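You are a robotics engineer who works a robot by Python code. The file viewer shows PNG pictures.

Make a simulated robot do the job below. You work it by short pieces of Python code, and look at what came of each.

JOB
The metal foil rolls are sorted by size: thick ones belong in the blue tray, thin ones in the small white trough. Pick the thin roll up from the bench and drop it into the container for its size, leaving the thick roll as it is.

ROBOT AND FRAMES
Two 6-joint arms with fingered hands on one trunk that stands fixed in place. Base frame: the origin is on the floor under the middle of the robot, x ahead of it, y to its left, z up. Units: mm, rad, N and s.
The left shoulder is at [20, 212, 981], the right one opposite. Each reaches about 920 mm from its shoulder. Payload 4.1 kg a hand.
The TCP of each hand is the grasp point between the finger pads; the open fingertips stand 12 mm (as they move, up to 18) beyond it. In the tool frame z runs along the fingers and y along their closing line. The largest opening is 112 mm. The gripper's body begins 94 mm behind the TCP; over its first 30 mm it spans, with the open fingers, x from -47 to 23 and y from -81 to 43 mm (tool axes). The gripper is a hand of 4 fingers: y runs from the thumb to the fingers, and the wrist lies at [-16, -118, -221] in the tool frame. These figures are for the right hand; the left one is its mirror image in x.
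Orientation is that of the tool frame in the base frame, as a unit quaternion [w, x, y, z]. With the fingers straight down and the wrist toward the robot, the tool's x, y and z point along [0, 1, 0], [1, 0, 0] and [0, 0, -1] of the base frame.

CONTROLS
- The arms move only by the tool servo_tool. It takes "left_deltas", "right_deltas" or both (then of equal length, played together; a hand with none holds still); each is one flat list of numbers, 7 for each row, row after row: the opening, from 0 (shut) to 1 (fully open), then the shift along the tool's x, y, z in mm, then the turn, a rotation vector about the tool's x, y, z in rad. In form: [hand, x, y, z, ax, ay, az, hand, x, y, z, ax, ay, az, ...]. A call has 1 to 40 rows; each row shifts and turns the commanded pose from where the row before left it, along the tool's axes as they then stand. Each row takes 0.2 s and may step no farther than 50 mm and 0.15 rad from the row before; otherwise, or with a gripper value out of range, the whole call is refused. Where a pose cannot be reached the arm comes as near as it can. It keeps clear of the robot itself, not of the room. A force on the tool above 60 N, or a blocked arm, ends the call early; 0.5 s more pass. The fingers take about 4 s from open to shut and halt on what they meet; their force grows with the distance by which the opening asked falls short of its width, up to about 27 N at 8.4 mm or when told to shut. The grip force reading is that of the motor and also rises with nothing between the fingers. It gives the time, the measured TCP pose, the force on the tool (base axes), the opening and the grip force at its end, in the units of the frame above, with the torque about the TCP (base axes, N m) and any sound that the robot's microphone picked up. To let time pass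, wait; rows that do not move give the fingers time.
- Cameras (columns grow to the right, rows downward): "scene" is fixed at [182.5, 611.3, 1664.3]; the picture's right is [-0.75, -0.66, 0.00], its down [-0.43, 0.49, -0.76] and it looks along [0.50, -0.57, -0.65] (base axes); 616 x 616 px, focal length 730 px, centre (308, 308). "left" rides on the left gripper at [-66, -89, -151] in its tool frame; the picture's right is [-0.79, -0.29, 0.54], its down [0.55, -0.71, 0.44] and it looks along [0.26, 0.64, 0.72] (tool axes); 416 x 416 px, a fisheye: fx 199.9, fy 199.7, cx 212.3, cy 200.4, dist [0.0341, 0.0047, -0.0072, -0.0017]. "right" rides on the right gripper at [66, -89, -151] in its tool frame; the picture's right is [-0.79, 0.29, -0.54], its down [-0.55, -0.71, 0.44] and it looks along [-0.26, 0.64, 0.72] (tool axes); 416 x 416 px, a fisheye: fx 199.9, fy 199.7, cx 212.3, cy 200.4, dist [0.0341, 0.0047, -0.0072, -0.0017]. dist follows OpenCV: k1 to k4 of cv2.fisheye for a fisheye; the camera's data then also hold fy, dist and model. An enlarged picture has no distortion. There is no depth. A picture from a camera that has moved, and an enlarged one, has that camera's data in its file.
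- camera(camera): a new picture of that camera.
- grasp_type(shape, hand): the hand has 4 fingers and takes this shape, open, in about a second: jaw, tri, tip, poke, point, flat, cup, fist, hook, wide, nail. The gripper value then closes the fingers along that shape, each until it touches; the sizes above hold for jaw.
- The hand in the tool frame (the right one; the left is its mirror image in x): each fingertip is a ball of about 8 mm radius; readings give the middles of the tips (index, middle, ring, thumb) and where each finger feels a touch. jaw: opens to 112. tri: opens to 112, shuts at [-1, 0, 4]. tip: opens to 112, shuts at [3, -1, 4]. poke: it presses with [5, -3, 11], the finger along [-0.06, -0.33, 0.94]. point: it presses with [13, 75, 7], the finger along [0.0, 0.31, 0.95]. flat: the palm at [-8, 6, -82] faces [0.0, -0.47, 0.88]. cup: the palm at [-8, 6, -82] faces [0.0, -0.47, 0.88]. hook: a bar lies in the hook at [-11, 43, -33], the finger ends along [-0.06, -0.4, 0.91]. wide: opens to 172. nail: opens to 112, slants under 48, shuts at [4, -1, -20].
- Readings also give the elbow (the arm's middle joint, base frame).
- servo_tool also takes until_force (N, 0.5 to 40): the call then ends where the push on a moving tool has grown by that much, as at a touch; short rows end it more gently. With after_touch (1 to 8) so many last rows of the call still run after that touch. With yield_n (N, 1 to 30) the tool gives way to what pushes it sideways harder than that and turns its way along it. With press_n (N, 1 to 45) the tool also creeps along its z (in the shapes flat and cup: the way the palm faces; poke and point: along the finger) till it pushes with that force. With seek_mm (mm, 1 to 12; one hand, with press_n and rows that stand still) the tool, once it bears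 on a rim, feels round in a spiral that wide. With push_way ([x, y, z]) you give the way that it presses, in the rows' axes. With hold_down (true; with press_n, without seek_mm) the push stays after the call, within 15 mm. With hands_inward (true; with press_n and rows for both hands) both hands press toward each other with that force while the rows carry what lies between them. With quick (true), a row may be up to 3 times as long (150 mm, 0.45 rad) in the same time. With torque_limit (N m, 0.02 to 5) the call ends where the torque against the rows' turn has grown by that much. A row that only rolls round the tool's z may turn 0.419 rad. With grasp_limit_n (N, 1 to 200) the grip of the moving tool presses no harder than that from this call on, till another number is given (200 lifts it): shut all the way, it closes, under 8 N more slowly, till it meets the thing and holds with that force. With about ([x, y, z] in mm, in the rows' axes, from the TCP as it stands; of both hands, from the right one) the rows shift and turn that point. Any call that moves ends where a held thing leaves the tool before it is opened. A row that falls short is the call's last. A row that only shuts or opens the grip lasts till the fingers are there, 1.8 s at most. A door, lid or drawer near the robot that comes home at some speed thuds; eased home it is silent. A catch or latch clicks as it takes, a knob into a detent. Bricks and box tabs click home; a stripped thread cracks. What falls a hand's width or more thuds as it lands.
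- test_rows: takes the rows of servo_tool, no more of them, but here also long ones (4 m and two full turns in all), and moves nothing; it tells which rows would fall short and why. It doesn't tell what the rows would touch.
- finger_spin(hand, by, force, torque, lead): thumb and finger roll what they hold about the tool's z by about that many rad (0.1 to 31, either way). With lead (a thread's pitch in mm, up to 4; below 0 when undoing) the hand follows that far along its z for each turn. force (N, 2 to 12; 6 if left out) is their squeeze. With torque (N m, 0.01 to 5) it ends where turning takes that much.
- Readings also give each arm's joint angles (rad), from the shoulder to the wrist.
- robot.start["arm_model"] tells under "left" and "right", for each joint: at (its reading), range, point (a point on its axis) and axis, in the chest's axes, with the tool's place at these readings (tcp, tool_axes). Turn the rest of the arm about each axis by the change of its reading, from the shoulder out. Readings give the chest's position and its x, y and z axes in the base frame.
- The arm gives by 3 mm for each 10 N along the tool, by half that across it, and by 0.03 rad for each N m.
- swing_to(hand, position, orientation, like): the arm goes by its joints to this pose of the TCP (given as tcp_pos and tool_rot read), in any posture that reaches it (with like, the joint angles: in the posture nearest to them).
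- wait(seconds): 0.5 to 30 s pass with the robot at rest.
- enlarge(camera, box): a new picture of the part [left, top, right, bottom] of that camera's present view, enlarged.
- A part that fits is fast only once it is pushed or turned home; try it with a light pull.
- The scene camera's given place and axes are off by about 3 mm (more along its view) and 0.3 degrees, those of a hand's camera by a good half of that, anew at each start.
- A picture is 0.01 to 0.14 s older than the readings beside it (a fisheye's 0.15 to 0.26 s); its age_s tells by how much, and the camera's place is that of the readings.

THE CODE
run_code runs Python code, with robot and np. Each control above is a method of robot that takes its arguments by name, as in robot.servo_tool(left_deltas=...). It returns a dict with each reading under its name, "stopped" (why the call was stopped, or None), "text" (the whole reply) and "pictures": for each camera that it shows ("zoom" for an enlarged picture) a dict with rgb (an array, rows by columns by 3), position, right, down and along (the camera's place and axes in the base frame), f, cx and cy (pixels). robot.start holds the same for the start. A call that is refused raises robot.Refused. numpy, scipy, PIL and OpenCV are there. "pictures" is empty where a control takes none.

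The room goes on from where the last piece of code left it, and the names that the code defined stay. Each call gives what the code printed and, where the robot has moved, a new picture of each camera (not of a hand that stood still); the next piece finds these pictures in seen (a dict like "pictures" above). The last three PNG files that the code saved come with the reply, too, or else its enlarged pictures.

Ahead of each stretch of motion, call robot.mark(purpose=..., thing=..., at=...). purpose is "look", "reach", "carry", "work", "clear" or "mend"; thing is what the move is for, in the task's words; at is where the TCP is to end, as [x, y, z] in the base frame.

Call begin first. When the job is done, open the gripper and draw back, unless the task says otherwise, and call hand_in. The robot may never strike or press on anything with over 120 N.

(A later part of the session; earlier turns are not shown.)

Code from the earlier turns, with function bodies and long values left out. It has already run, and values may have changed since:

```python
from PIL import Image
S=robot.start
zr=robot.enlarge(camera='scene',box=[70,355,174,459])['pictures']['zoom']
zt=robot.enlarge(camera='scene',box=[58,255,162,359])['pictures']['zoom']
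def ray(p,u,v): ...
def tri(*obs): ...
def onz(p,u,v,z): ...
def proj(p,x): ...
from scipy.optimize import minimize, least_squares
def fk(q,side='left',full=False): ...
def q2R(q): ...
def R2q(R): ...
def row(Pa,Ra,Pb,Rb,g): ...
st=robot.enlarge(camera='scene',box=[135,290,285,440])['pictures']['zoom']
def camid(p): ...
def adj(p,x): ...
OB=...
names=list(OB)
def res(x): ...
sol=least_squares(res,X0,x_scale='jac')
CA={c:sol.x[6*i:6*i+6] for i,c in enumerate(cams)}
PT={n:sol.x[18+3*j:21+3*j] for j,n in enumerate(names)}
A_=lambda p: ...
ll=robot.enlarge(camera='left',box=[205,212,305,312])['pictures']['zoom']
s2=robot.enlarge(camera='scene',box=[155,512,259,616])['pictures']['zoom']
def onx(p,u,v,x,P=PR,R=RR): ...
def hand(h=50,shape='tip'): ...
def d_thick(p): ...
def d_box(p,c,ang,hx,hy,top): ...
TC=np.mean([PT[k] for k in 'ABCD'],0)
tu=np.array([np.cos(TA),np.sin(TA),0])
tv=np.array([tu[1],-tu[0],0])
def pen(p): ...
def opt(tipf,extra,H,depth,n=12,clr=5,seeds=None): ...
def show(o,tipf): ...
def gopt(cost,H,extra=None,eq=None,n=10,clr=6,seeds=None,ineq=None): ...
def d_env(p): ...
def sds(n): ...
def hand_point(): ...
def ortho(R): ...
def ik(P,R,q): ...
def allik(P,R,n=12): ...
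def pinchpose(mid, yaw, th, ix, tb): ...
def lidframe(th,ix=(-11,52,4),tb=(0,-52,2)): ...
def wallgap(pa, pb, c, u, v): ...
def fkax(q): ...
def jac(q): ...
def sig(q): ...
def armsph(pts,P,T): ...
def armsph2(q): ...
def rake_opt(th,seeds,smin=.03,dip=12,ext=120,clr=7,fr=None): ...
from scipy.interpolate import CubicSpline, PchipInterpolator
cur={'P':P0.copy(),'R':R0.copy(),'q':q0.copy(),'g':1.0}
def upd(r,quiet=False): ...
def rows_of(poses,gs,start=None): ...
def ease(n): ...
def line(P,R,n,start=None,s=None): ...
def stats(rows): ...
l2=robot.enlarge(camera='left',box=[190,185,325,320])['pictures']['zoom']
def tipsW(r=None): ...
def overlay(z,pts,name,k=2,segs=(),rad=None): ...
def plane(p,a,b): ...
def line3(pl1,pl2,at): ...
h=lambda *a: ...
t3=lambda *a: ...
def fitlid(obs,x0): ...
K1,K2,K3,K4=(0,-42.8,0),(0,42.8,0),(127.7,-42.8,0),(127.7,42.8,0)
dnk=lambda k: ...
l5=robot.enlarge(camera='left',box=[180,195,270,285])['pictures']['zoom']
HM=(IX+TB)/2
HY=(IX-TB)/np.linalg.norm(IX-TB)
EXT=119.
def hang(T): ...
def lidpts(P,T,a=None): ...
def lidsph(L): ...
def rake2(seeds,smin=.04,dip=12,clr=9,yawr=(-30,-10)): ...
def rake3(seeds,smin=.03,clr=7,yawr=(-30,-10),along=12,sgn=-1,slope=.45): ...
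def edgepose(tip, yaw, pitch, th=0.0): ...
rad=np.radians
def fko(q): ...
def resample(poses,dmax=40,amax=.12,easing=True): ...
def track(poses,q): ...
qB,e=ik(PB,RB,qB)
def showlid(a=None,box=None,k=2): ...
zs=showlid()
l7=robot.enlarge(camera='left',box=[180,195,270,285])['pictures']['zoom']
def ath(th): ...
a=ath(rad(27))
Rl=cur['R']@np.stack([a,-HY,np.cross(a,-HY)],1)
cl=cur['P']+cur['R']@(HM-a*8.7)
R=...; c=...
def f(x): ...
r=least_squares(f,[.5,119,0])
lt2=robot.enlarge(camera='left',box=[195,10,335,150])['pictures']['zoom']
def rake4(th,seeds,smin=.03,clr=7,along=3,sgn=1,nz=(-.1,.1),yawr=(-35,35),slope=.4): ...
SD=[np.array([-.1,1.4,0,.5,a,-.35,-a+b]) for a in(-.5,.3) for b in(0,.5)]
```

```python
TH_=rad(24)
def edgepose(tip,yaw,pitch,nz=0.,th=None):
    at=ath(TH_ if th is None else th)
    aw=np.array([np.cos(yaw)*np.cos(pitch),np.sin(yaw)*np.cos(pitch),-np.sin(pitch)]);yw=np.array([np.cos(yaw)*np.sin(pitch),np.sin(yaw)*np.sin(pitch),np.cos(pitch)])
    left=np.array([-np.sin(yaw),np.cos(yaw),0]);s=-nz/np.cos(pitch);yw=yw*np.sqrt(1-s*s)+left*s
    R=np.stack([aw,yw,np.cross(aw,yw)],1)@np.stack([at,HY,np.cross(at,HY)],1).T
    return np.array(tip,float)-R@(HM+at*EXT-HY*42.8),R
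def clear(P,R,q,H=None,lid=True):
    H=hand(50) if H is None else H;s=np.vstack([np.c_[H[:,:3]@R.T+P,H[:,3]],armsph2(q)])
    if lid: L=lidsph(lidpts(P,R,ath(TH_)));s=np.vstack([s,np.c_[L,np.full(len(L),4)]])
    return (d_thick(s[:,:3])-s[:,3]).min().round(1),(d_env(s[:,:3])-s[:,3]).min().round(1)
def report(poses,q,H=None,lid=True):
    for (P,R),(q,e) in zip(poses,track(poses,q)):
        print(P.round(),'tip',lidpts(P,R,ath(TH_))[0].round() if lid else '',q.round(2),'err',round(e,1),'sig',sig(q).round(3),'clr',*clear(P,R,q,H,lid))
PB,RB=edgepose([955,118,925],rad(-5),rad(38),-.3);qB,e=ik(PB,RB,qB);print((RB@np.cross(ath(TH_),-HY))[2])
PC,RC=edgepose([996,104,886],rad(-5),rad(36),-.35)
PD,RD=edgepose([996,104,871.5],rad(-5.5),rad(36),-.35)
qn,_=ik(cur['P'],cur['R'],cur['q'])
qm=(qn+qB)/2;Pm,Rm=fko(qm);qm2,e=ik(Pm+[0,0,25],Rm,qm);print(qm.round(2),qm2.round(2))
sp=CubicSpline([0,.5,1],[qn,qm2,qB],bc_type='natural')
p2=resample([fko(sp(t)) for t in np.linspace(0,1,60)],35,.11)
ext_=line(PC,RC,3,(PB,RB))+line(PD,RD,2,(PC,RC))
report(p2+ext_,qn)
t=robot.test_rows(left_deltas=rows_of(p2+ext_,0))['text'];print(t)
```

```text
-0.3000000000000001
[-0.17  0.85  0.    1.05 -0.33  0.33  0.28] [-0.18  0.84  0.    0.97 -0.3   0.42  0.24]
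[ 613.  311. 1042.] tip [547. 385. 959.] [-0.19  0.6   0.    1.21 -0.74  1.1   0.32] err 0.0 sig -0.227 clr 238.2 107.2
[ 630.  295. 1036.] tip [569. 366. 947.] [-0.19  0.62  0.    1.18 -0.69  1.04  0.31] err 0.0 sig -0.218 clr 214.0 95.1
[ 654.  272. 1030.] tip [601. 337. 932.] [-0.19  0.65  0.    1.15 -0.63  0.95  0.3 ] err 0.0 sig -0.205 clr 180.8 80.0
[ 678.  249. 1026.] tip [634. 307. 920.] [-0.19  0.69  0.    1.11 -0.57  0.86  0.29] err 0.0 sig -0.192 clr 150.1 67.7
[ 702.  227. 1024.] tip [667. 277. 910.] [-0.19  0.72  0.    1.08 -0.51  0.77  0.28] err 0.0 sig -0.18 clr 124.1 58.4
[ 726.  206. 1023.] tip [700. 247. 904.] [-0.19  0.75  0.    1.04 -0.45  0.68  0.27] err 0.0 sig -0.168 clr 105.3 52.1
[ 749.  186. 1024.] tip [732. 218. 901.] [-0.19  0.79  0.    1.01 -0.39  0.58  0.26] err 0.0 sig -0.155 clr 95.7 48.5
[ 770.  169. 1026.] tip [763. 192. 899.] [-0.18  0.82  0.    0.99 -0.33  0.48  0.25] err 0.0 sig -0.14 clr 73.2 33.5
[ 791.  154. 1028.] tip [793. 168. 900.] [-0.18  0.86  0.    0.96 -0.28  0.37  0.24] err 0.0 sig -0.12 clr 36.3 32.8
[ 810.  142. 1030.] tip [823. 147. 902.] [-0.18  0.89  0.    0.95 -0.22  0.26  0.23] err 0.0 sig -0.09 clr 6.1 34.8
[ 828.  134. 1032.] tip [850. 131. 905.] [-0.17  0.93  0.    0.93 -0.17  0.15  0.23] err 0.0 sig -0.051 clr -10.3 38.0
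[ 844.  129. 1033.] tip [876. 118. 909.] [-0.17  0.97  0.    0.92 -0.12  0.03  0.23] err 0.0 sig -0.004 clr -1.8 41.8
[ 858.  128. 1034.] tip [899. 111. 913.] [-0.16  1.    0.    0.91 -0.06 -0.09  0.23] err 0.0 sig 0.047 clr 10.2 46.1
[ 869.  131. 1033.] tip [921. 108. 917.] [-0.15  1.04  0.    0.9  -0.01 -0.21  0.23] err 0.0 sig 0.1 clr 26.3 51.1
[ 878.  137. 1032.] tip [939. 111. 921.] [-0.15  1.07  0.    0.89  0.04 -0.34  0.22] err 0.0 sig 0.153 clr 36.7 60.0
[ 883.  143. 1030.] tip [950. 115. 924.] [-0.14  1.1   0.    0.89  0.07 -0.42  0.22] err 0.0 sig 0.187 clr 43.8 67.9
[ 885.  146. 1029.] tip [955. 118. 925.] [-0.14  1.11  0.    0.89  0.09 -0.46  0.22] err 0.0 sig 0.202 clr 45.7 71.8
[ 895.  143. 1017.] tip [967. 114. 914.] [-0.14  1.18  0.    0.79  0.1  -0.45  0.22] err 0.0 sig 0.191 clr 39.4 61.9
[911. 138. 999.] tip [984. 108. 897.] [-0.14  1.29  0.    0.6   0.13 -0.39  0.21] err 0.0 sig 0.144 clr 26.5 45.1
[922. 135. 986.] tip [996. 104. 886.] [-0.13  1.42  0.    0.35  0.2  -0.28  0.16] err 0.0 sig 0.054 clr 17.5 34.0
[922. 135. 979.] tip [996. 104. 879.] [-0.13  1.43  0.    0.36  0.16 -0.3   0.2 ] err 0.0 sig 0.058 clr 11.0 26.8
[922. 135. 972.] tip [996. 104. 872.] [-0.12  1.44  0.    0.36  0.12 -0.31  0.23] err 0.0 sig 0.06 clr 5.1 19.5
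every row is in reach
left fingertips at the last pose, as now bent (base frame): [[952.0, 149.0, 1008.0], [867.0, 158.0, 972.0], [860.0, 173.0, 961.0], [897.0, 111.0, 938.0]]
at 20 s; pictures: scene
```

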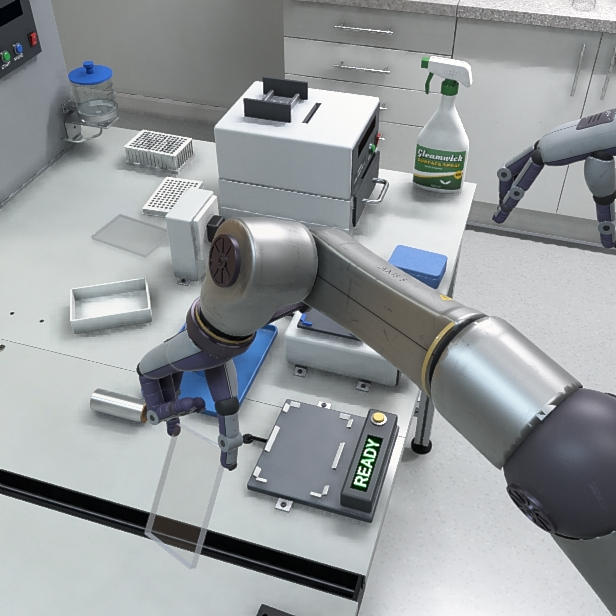

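```python
PB,RB=edgepose([965,116,935],rad(-5),rad(38),-.3);qB,e=ik(PB,RB,qB)
ws=[0,.33,.66,1];qs=[qn]
for t,dz,dy in((.33,62,18),(.66,78,28)):
    qm=qn*(1-t)+qB*t;Pm,Rm=fko(qm);qs.append(ik(Pm+[0,dy,dz],Rm,qm+[0,0,0,0,0,.2,0])[0])
qs.append(qB)
sp=CubicSpline(ws,qs,bc_type='natural')
p2=resample([fko(sp(t)) for t in np.linspace(0,1,60)],35,.11)
ext_=line(PC,RC,3,(PB,RB))+line(PD,RD,2,(PC,RC))
report(p2,qn)
ok=min(clear(P,R,q)[0] for (P,R),(q,e) in zip(p2,track(p2,qn)))>28
t=robot.test_rows(left_deltas=rows_of(p2+ext_,0))['text'];print(t,ok)
if ok and 'fall short' not in t:
    upd(robot.servo_tool(left_deltas=rows_of(p2,0)));print(PB,qB.round(2))
    zs=showlid(ath(TH_))
```

```text
[ 614.  312. 1045.] tip [548. 385. 962.] [-0.19  0.6   0.    1.19 -0.73  1.11  0.31] err 0.0 sig -0.224 clr 239.3 110.1
[ 632.  297. 1046.] tip [572. 367. 956.] [-0.19  0.64  0.    1.11 -0.67  1.08  0.28] err 0.0 sig -0.208 clr 217.9 104.4
[ 659.  277. 1049.] tip [606. 340. 951.] [-0.19  0.68  0.    1.02 -0.59  1.04  0.24] err 0.0 sig -0.185 clr 190.7 98.6
[ 684.  258. 1054.] tip [640. 314. 948.] [-0.19  0.72  0.    0.92 -0.51  0.99  0.2 ] err 0.0 sig -0.165 clr 169.3 95.7
[ 709.  239. 1061.] tip [673. 288. 947.] [-0.19  0.77  0.    0.83 -0.43  0.94  0.16] err 0.0 sig -0.146 clr 155.4 95.3
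[ 732.  222. 1068.] tip [706. 263. 949.] [-0.19  0.8   0.    0.76 -0.36  0.89  0.14] err 0.0 sig -0.13 clr 149.7 97.2
[ 754.  207. 1076.] tip [738. 240. 953.] [-0.18  0.84  0.    0.69 -0.29  0.83  0.12] err 0.0 sig -0.117 clr 128.2 101.0
[ 775.  194. 1084.] tip [768. 218. 958.] [-0.18  0.87  0.    0.64 -0.22  0.76  0.11] err 0.0 sig -0.108 clr 94.6 95.9
[ 795.  183. 1091.] tip [798. 197. 963.] [-0.17  0.91  0.    0.6  -0.16  0.68  0.1 ] err 0.0 sig -0.102 clr 66.2 95.8
[ 815.  172. 1095.] tip [827. 178. 967.] [-0.17  0.94  0.    0.57 -0.1   0.58  0.11] err 0.0 sig -0.101 clr 46.6 99.7
[ 834.  163. 1095.] tip [856. 160. 968.] [-0.16  0.97  0.    0.57 -0.05  0.46  0.11] err 0.0 sig -0.105 clr 38.9 101.4
[ 853.  155. 1091.] tip [885. 144. 967.] [-0.16  1.01  0.    0.59 -0.01  0.32  0.12] err 0.0 sig -0.109 clr 41.6 99.8
[ 869.  149. 1083.] tip [910. 131. 962.] [-0.16  1.04  0.    0.62  0.03  0.16  0.14] err 0.0 sig -0.074 clr 52.9 95.5
[ 882.  144. 1071.] tip [933. 122. 955.] [-0.15  1.07  0.    0.66  0.06 -0.01  0.16] err 0.0 sig 0.0 clr 61.9 91.3
[ 891.  143. 1056.] tip [951. 117. 946.] [-0.15  1.11  0.    0.71  0.09 -0.19  0.17] err 0.0 sig 0.08 clr 63.7 87.7
[ 894.  143. 1045.] tip [961. 116. 938.] [-0.15  1.13  0.    0.75  0.11 -0.32  0.18] err 0.0 sig 0.135 clr 61.5 85.7
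[ 895.  144. 1039.] tip [965. 116. 935.] [-0.15  1.15  0.    0.76  0.12 -0.38  0.19] err 0.0 sig 0.159 clr 59.0 83.0
every row is in reach
left fingertips at the last pose, as now bent (base frame): [[952.0, 149.0, 1008.0], [867.0, 158.0, 972.0], [860.0, 173.0, 961.0], [897.0, 111.0, 938.0]] True
time_s: 23.5
left_tcp_pos: [895.5, 146.1, 1039.0]
left_tool_rot: [0.531, 0.523, 0.661, 0.09]
left_force: [-0.4, 1.0, 0.1]
left_wrist_torque: [0.0, 0.0, 0.01]
left_opening: 81.6
left_grasp_force: 11.7
left_shape: tip
left_fingertips: [[-10.4, 47.0, 5.7], [11.6, -19.4, -54.9], [28.5, -24.0, -63.3], [1.0, -49.3, 2.5]]
left_touch: [[-10.1, 41.9, 1.7], -, -, [0.3, -43.1, 3.0]]
left_joint angles: [-0.145, 1.145, 0.0, 0.764, 0.113, -0.377, 0.199]
left_elbow: [370.4, 203.9, 1114.0]
left joints allow a turn about the tool's z of: [0.698, 0.0]
[ 894.91853022  144.06524399 1039.12281911] [-0.15  1.15  0.    0.76  0.12 -0.38  0.19]
at 23 s; pictures: scene, left, zs.png
```

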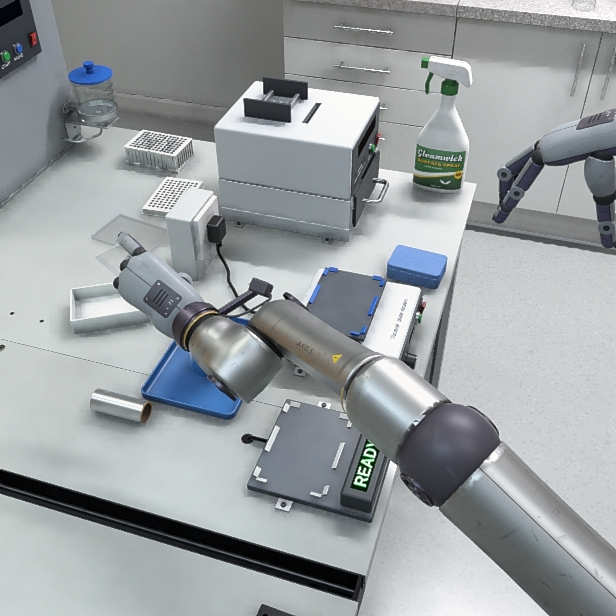

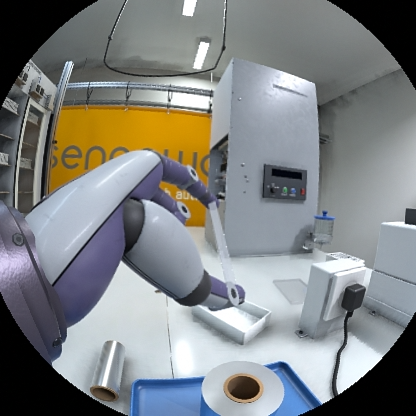

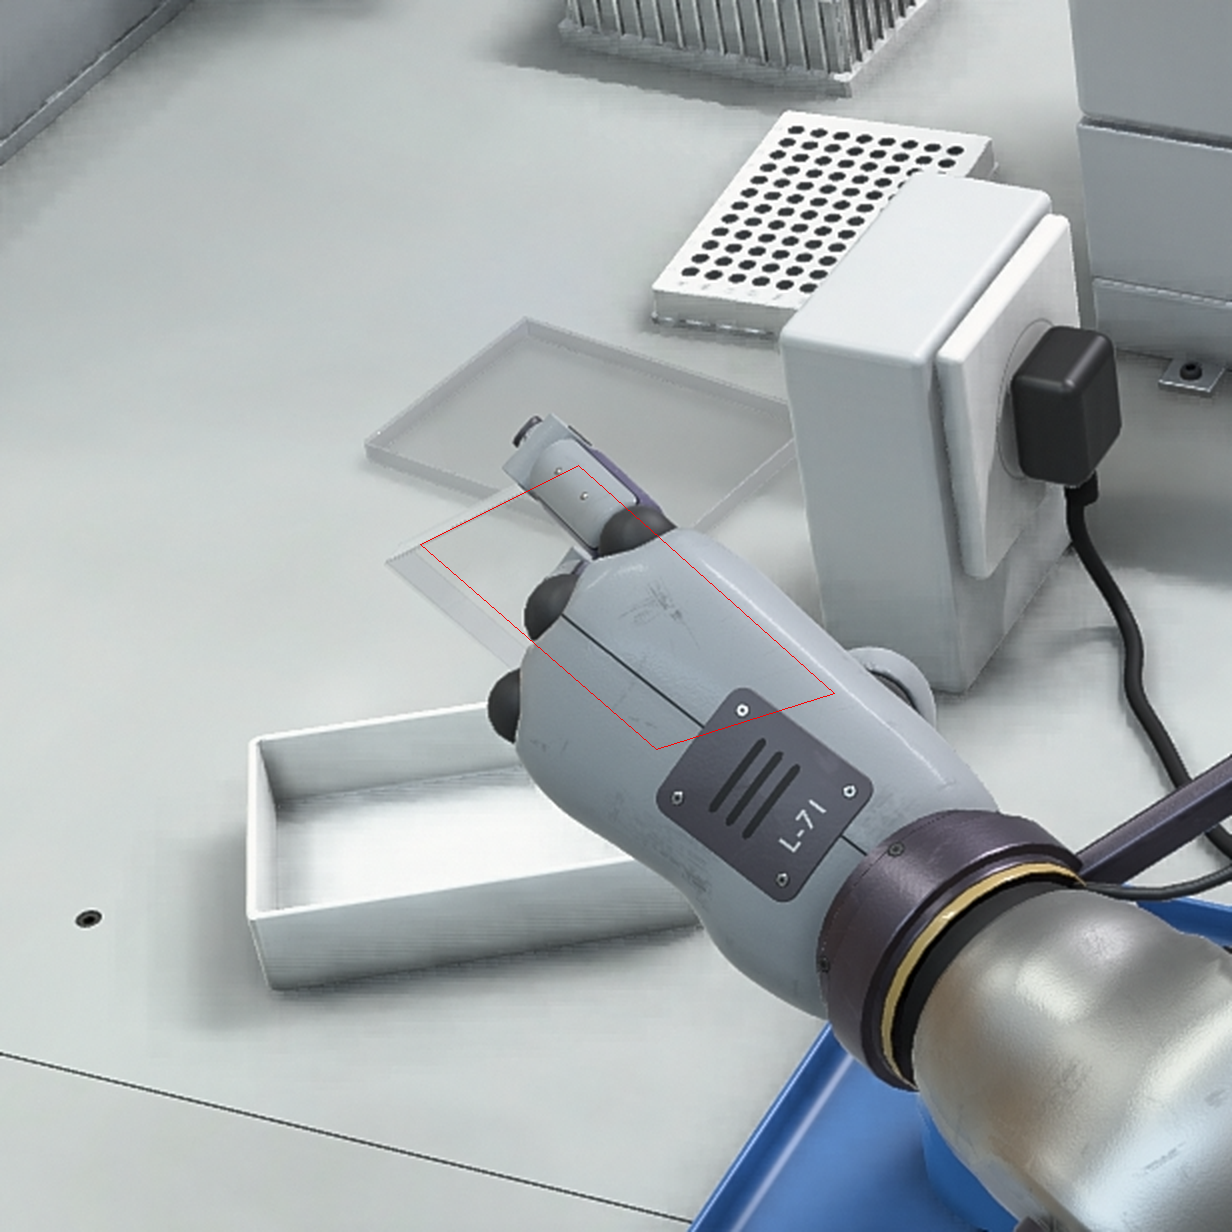

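```python
PBm,RBm=cur['P'].copy(),cur['R'].copy();zsB=zs
lB=robot.enlarge(camera='left',box=[180,270,300,415])['pictures']['zoom']
rB=robot.enlarge(camera='right',box=[150,50,230,130])['pictures']['zoom']
lB2=robot.enlarge(camera='left',box=[180,195,270,285])['pictures']['zoom']
def up(z,n,k=3):
    im=Image.fromarray(z['rgb']);im.resize((im.width*k,im.height*k),Image.LANCZOS).save(n)
up(lB,'lB.png');up(lB2,'lB2.png',2)
L=lidpts(cur['P'],cur['R'],ath(TH_));overlay(A_(rB),list(L)+list(tipsW()),'rB.png',k=3)
```

```text
Traceback (most recent call last):
  File "code43", line 9, in <module>
    L=lidpts(cur['P'],cur['R'],ath(TH_));overlay(A_(rB),list(L)+list(tipsW()),'rB.png',k=3)
                                                 ~~^^^^
  File "code6", line 40, in <lambda>
    A_=lambda p:adj(p,CA[camid(p)])
                      ~~^^^^^^^^^^
KeyError: None
at 23 s; pictures: lB.png, lB2.png
```

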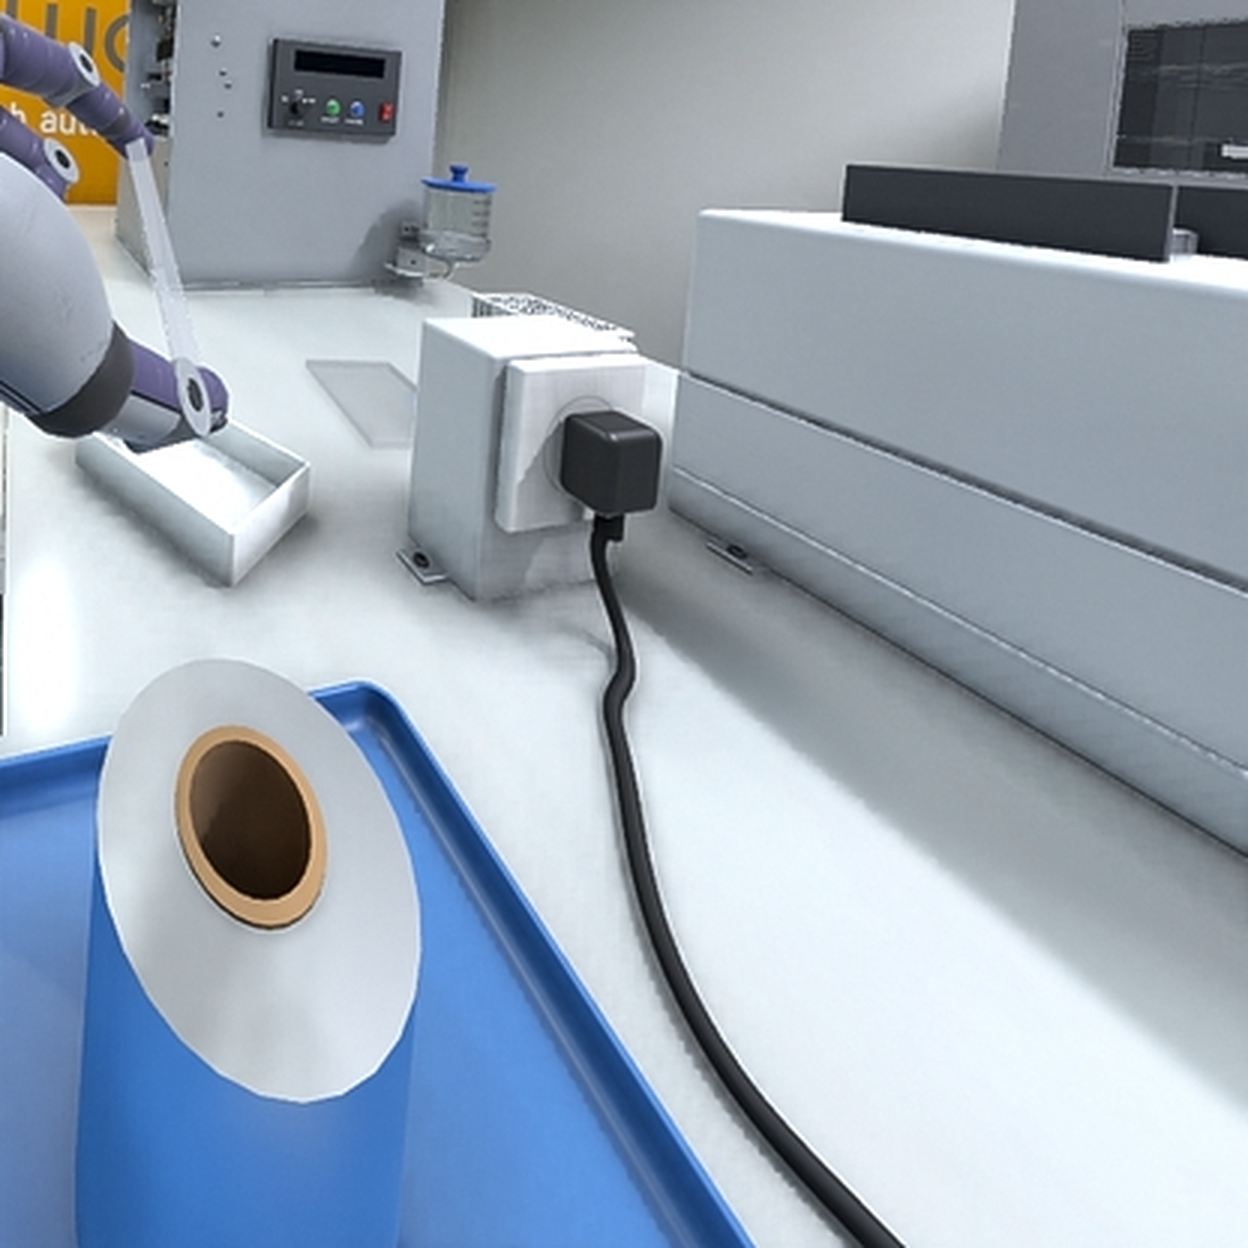

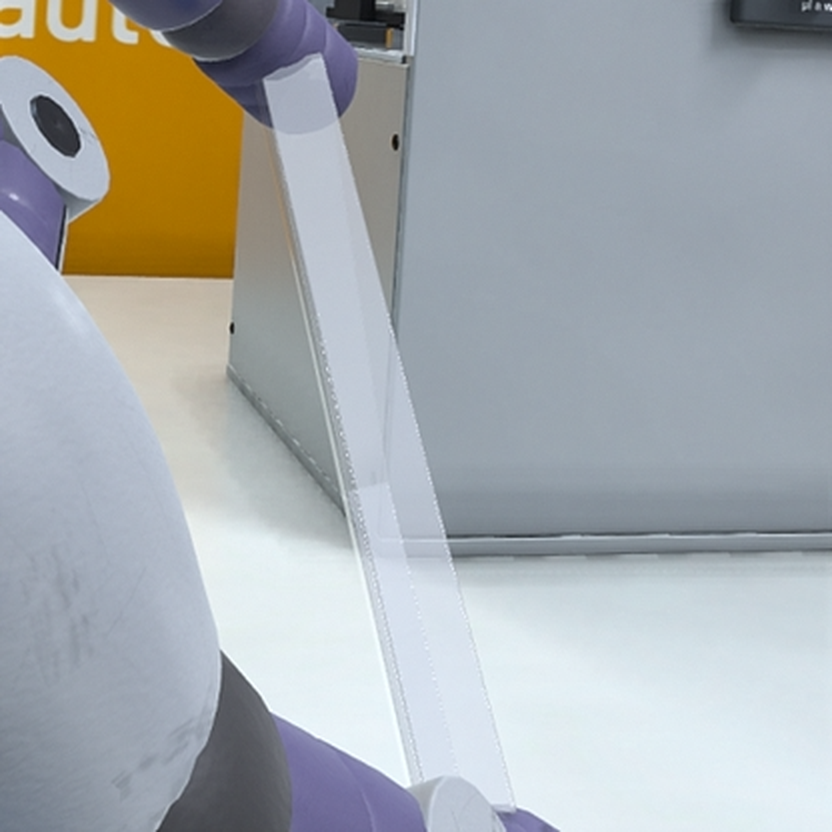

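```python
def camid(p): 
    for k,c in S['pictures'].items():
        if np.linalg.norm(c['position']-p['position'])<4: return k
print(rB['position'],rB['along'],S['pictures']['right']['position'])
def RC_(z):
    z=dict(z)
    for k in('position','right','down','along'): z[k]=S['pictures']['right'][k]
    return A_(z)
TH_=rad(27.5)
L=lidpts(cur['P'],cur['R'],ath(TH_));overlay(RC_(rB),list(L)+list(tipsW())+[PT[k] for k in 'ABCD'],'rB.png',k=3)
lB3=robot.enlarge(camera='left',box=[190,270,275,355])['pictures']['zoom']
overlay(lB3,list(L)+[PT[k] for k in 'ABCD'],'lB3.png',k=3)
```

```text
[ 346.2  -81.  1316.2] [ 0.6818 -0.1241 -0.7209] [ 346.2  -81.  1316.3]
at 23 s; pictures: rB.png, lB3.png
```

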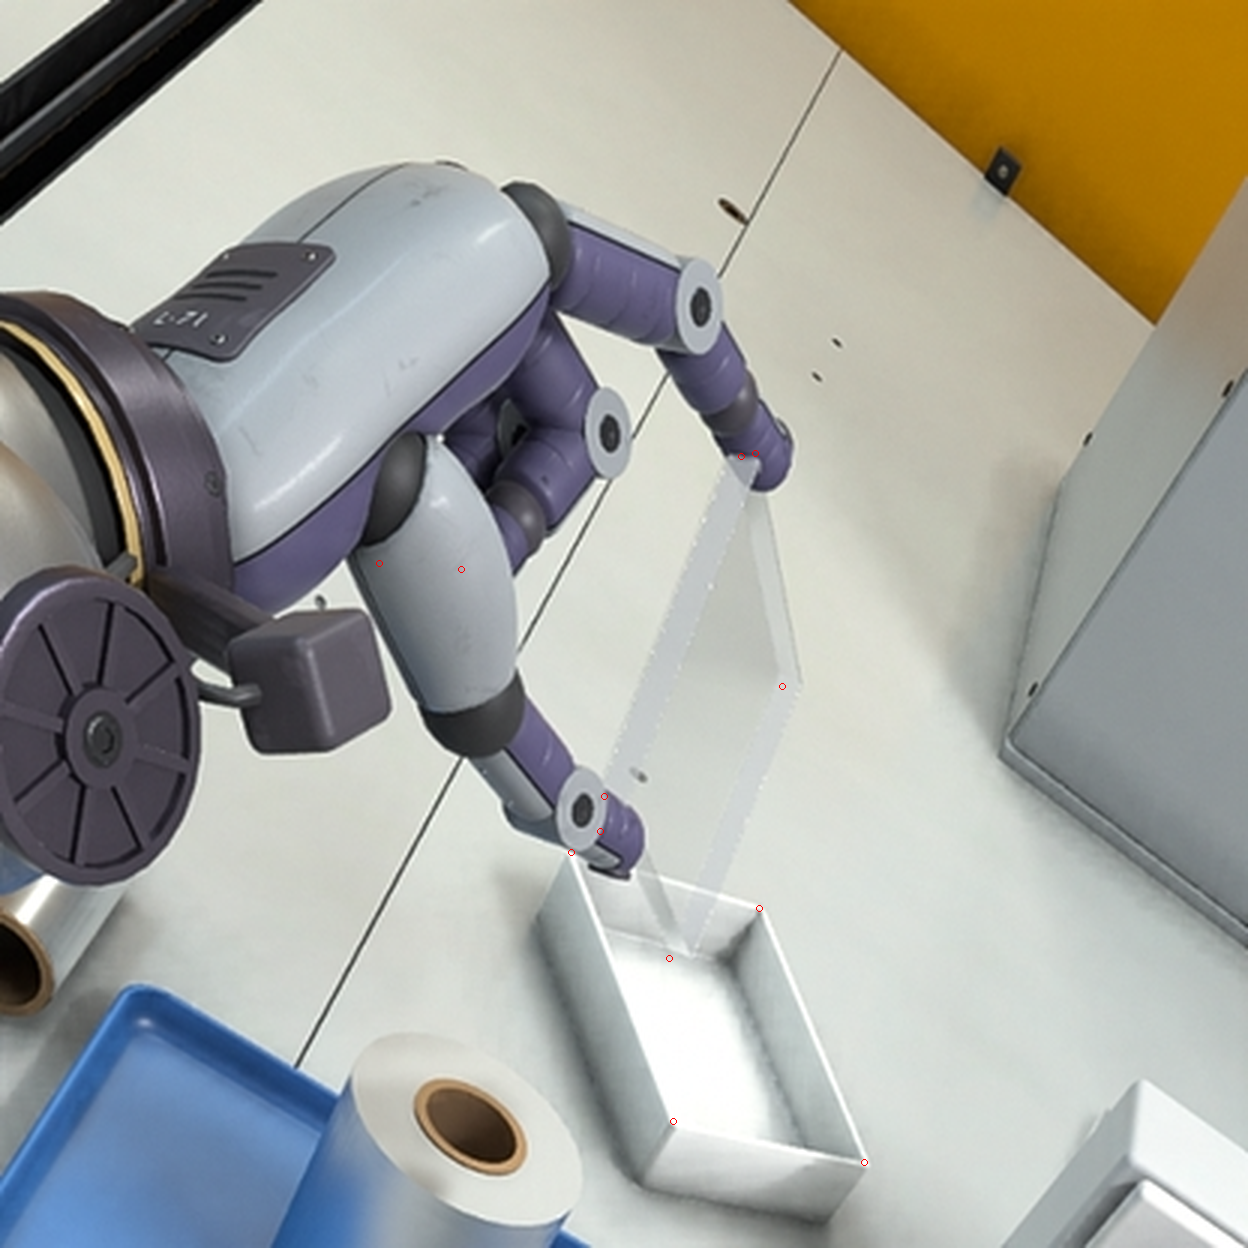

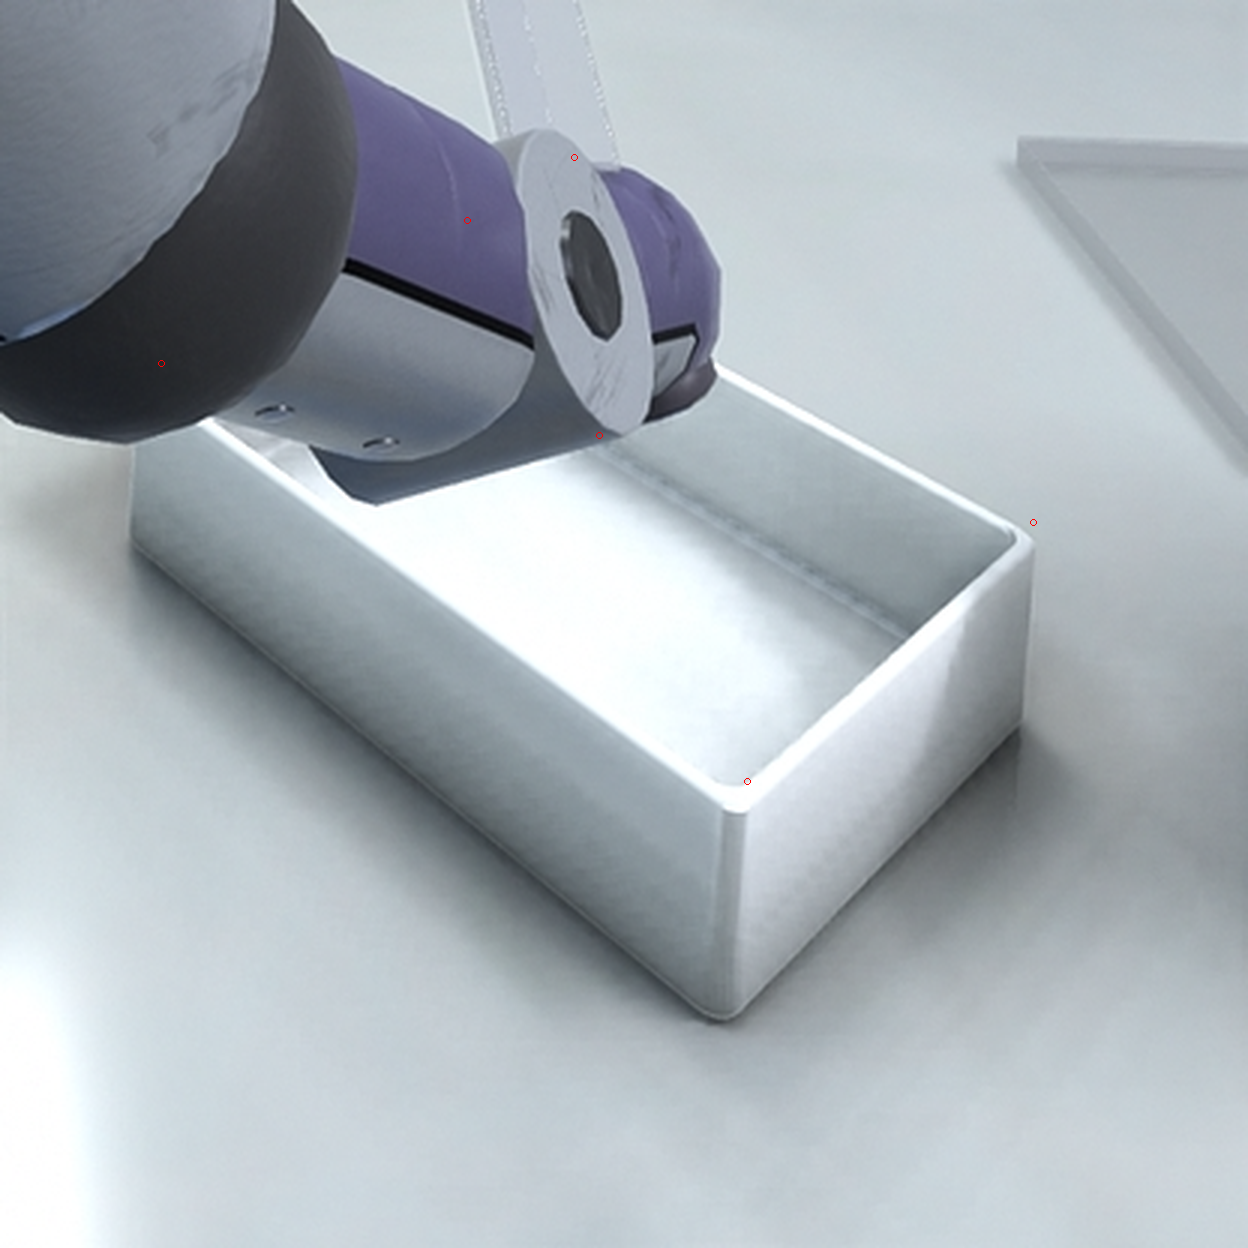

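```python
OB2={k:list(v) for k,v in OB.items()}
for k,uv in dict(A=(214,558),B=(442,347),C=(441,536),D=(207,715),thick=(622,556),roll=(398.5,1073.5),screw=(624,249),h1=(170,728),h2=(112,724)).items(): OB2[k].append((lt2,*t3(*uv)))
OB2['C'].append((lB3,*t3(735,800)));OB2['B'].append((lB3,*t3(1023,540)));OB2['thick'].append((lB,*t3(250.5,822)));OB2['screw'].append((lB,*t3(422,560)))
OB2['L1']=[(l2,*t3(470,106)),(ll,*h(343,71)),(s2,85,397)];OB2['L2']=[(l2,*t3(722,716)),(ll,*h(541,270)),(s2,495,502.5)]
OB2['K3']=[(lB2,*h(367.5,488)),(zsB,*h(402,559)),(rB,*t3(793,680))]
keys=[]
def kid(p):
    for i,k in enumerate(keys):
        if np.linalg.norm(k-p['position'])<2: return i
    keys.append(p['position']);return len(keys)-1
for c in('scene','right','left'): kid(S['pictures'][c])
for v in OB2.values():
    for o in v: kid(o[0])
NK=len(keys);nm2=list(OB2)
def mount(p,m):
    B=np.stack([p['right'],p['down'],p['along']],1);return adj(p,np.r_[B@m[:3],B@m[3:]])
def camx(p,x):
    i=kid(p);p=adj(p,x[6*i:6*i+6]);return mount(p,x[6*NK:6*NK+6]) if i>=2 else p
def res2(x):
    r=[]
    for i in range(NK+1):
        s=(3,.005) if i==0 else (1.8,.0035) if i in(1,NK) else (.8,.002)
        r+=list(x[6*i:6*i+3]/s[0])+list(x[6*i+3:6*i+6]/s[1])
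    for j,n in enumerate(nm2):
        X=x[6*NK+6+3*j:6*NK+9+3*j]
        for p,u,v in OB2[n]:
            o,d=ray(camx(p,x),u,v);r+=list(((X-o)-d*(d@(X-o)))/.5)
    return np.array(r)
sol2=least_squares(res2,np.concatenate([np.zeros(6*NK+6)]+[tri(*OB2[n])[0] for n in nm2]),x_scale='jac')
X=sol2.x;print(sol2.cost);np.set_printoptions(suppress=True);print(X[:6*NK+6].reshape(-1,6).round(4))
PT={n:X[6*NK+6+3*j:6*NK+9+3*j] for j,n in enumerate(nm2)}
for n in nm2: print(n,PT[n].round(1))
CA['scene']=X[:6];CA['right']=X[6:12];MT=X[6*NK:6*NK+6]
print('model K3,K4',L[3].round(1),L[0].round(1))
k3=RBm.T@(PT['K3']-PBm);print('K3 tool',k3.round(1),'model',(HM+ath(TH_)*EXT+HY*42.8).round(1))
K4w=PT['K3']-RBm@HY*85.6;print(K4w.round(1),proj(RC_(rB),K4w)*3,proj(RC_(rB),tipsW())*3)
```

```text
28.921876114653244
[[ 4.0158 -1.4483 -0.0018  0.0051  0.0004 -0.0018]
 [-1.9373  1.9133 -1.9452 -0.0044  0.0006  0.0017]
 [-0.0473  0.1022  0.4299  0.0007 -0.0016 -0.0022]
 [ 0.1633  0.1821  0.0261  0.0007  0.0014  0.0036]
 [ 0.4897 -0.1725  0.3321 -0.0002 -0.0008 -0.0005]
 [-0.5086 -0.3867 -0.4037 -0.0006  0.0002  0.0005]
 [ 1.4576 -0.4829 -0.5806 -0.0024  0.0028 -0.002 ]]
A [1112.6  154.7  881.6]
B [1040.5   55.1  882.8]
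C [974.9 101.5 882.2]
D [1048.   201.9  880.8]
thick [824.8 103.8 938.4]
roll [817.1 240.8 867.5]
screw [1011.5   -1.3  858.2]
h1 [1116.3  219.5  851.8]
h2 [1170.7  240.9  851.8]
L1 [601.6 385.2 857.1]
L2 [524.6 347.2 856.8]
K3 [1009.5  150.9  999.6]
model K3,K4 [1015.8  152.8  995.6] [964.6 124.6 933.1]
K3 tool [ 40.3  43.4 105.2] model [ 45.   45.3 111.1]
[958.3 122.6 937.1] [676.00991916 955.93655795] [[764.00267565 451.72076153]
 [471.02728687 566.95077528]
 [388.43559488 560.30830252]
 [608.38904268 829.35139905]]
at 23 s; pictures: none, as the robot has not moved
```

```python
PTo={n:sol.x[18+3*j:21+3*j] for j,n in enumerate(names)}
PM={n:.6*PT[n]+.4*PTo[n] for n in names}
CA['scene']=.6*X[:6]+.4*sol.x[:6];CA['right']=.6*X[6:12]+.4*sol.x[12:18]
TC=np.mean([PM[k] for k in 'ABCD'],0);TC0=TC.copy();TA=np.arctan2(*(PM['D']+PM['A']-PM['C']-PM['B'])[1::-1]);TA0=TA
tu=np.array([np.cos(TA),np.sin(TA),0]);tv=np.array([tu[1],-tu[0],0]);TH=PM['thick'][:2];THZ=PM['thick'][2];ZB=850.
print(TC,np.degrees(TA),PM['C'],TH,THZ)
trayc=[onz(A_(st),u,v,ZB+14) for u,v in((20,421),(406,519),(592,146),(249,74))];print(trayc);TRC=np.mean(trayc,0)[:2]
def d_env(p):
    return np.min([p[:,2]-ZB,d_box(p,TRC,rad(23.5),75,100,864),d_box(p,np.array([580,130]),rad(23.5),80,80,882),d_box(p,np.array([700,-60]),rad(23.5),90,85,930),d_box(p,np.array([1037,-51]),rad(23.5),24,42,975)],0)
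o=rake4(TH_,SD,nz=(-.38,.05),smin=.055,clr=8)
PC,RC=edgepose([993,104,893],rad(-4),rad(37),-.38)
p3=line(PC,RC,4);report(p3,cur['q'])
t=robot.test_rows(left_deltas=rows_of(p3,0))['text'];print(t)
if 'fall short' not in t:
    robot.mark(purpose='reach',thing='small white trough',at=[float(x) for x in PC-[0,0,19]])
    upd(robot.servo_tool(left_deltas=rows_of(p3,0)));print(PC)
def look(rbox=[160,85,215,140],lbox=[150,230,290,370]):
    global zR,zL
    L=lidpts(cur['P'],cur['R'],ath(TH_));print('tip',L[0].round(1))
    zR=RC_(robot.enlarge(camera='right',box=rbox)['pictures']['zoom']);overlay(zR,list(L)+[PM[k] for k in 'ABCD'],'zR.png',k=3)
    zL=robot.enlarge(camera='left',box=lbox)['pictures']['zoom'];overlay(zL,list(L)+[PM[k] for k in 'ABCD']+[PM['thick']],'zL.png',k=3)
look()
```

```text
[1047.47893971  128.8098347   880.53505198] 54.09434152289471 [978.05384048 101.86400134 880.82671078] [827.38948256 104.07095728] 937.2025502929159
[array([857.5, 222.6, 864. ]), array([719.5, 164.1, 864. ]), array([801.4, -19.9, 864. ]), array([936.9,  39.4, 864. ])]
   [-0.12  1.45  0.    0.35  0.08 -0.3   0.35] sig 0.055 P [922. 137. 972.] tip [994. 104. 871.] cross [982. 105. 881.] a [ 0.79 -0.08 -0.61] nz -0.38 near [[-3.0, -52.0, -23.0, 11.0]]
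[ 900.  144. 1030.] tip [970. 121. 925.] [-0.14  1.18  0.    0.72  0.11 -0.39  0.22] err 0.0 sig 0.162 clr 52.7 71.4
[ 908.  141. 1016.] tip [979. 114. 913.] [-0.14  1.25  0.    0.64  0.14 -0.38  0.23] err 0.0 sig 0.15 clr 42.0 58.9
[ 915.  137. 1002.] tip [988. 108. 900.] [-0.14  1.33  0.    0.52  0.17 -0.36  0.24] err 0.0 sig 0.117 clr 31.3 46.5
[920. 135. 994.] tip [993. 104. 893.] [-0.14  1.39  0.    0.42  0.2  -0.33  0.22] err 0.0 sig 0.08 clr 24.2 39.0
every row is in reach
left fingertips at the last pose, as now bent (base frame): [[948.0, 150.0, 1028.0], [864.0, 155.0, 992.0], [857.0, 169.0, 980.0], [895.0, 107.0, 960.0]]
time_s: 24.8
left_tcp_pos: [919.6, 133.6, 991.4]
left_tool_rot: [0.569, 0.476, 0.667, 0.07]
left_force: [0.6, 0.5, 0.1]
left_wrist_torque: [-0.05, -0.02, -0.02]
left_opening: 81.6
left_grasp_force: 12.4
left_shape: tip
left_fingertips: [[-10.4, 47.0, 5.7], [11.6, -19.4, -54.9], [28.5, -24.0, -63.3], [1.0, -49.3, 2.5]]
left_touch: [[-10.4, 41.3, 2.2], -, -, [0.0, -43.3, 3.4]]
left_joint angles: [-0.14, 1.382, 0.0, 0.426, 0.209, -0.337, 0.213]
left_elbow: [388.4, 176.4, 1030.6]
left joints allow a turn about the tool's z of: [0.349, 0.0]
[919.66346062 134.9690737  993.5841298 ]
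tip [993.  102.9 890.8]
at 25 s; pictures: scene, left, zR.png, zL.png
```

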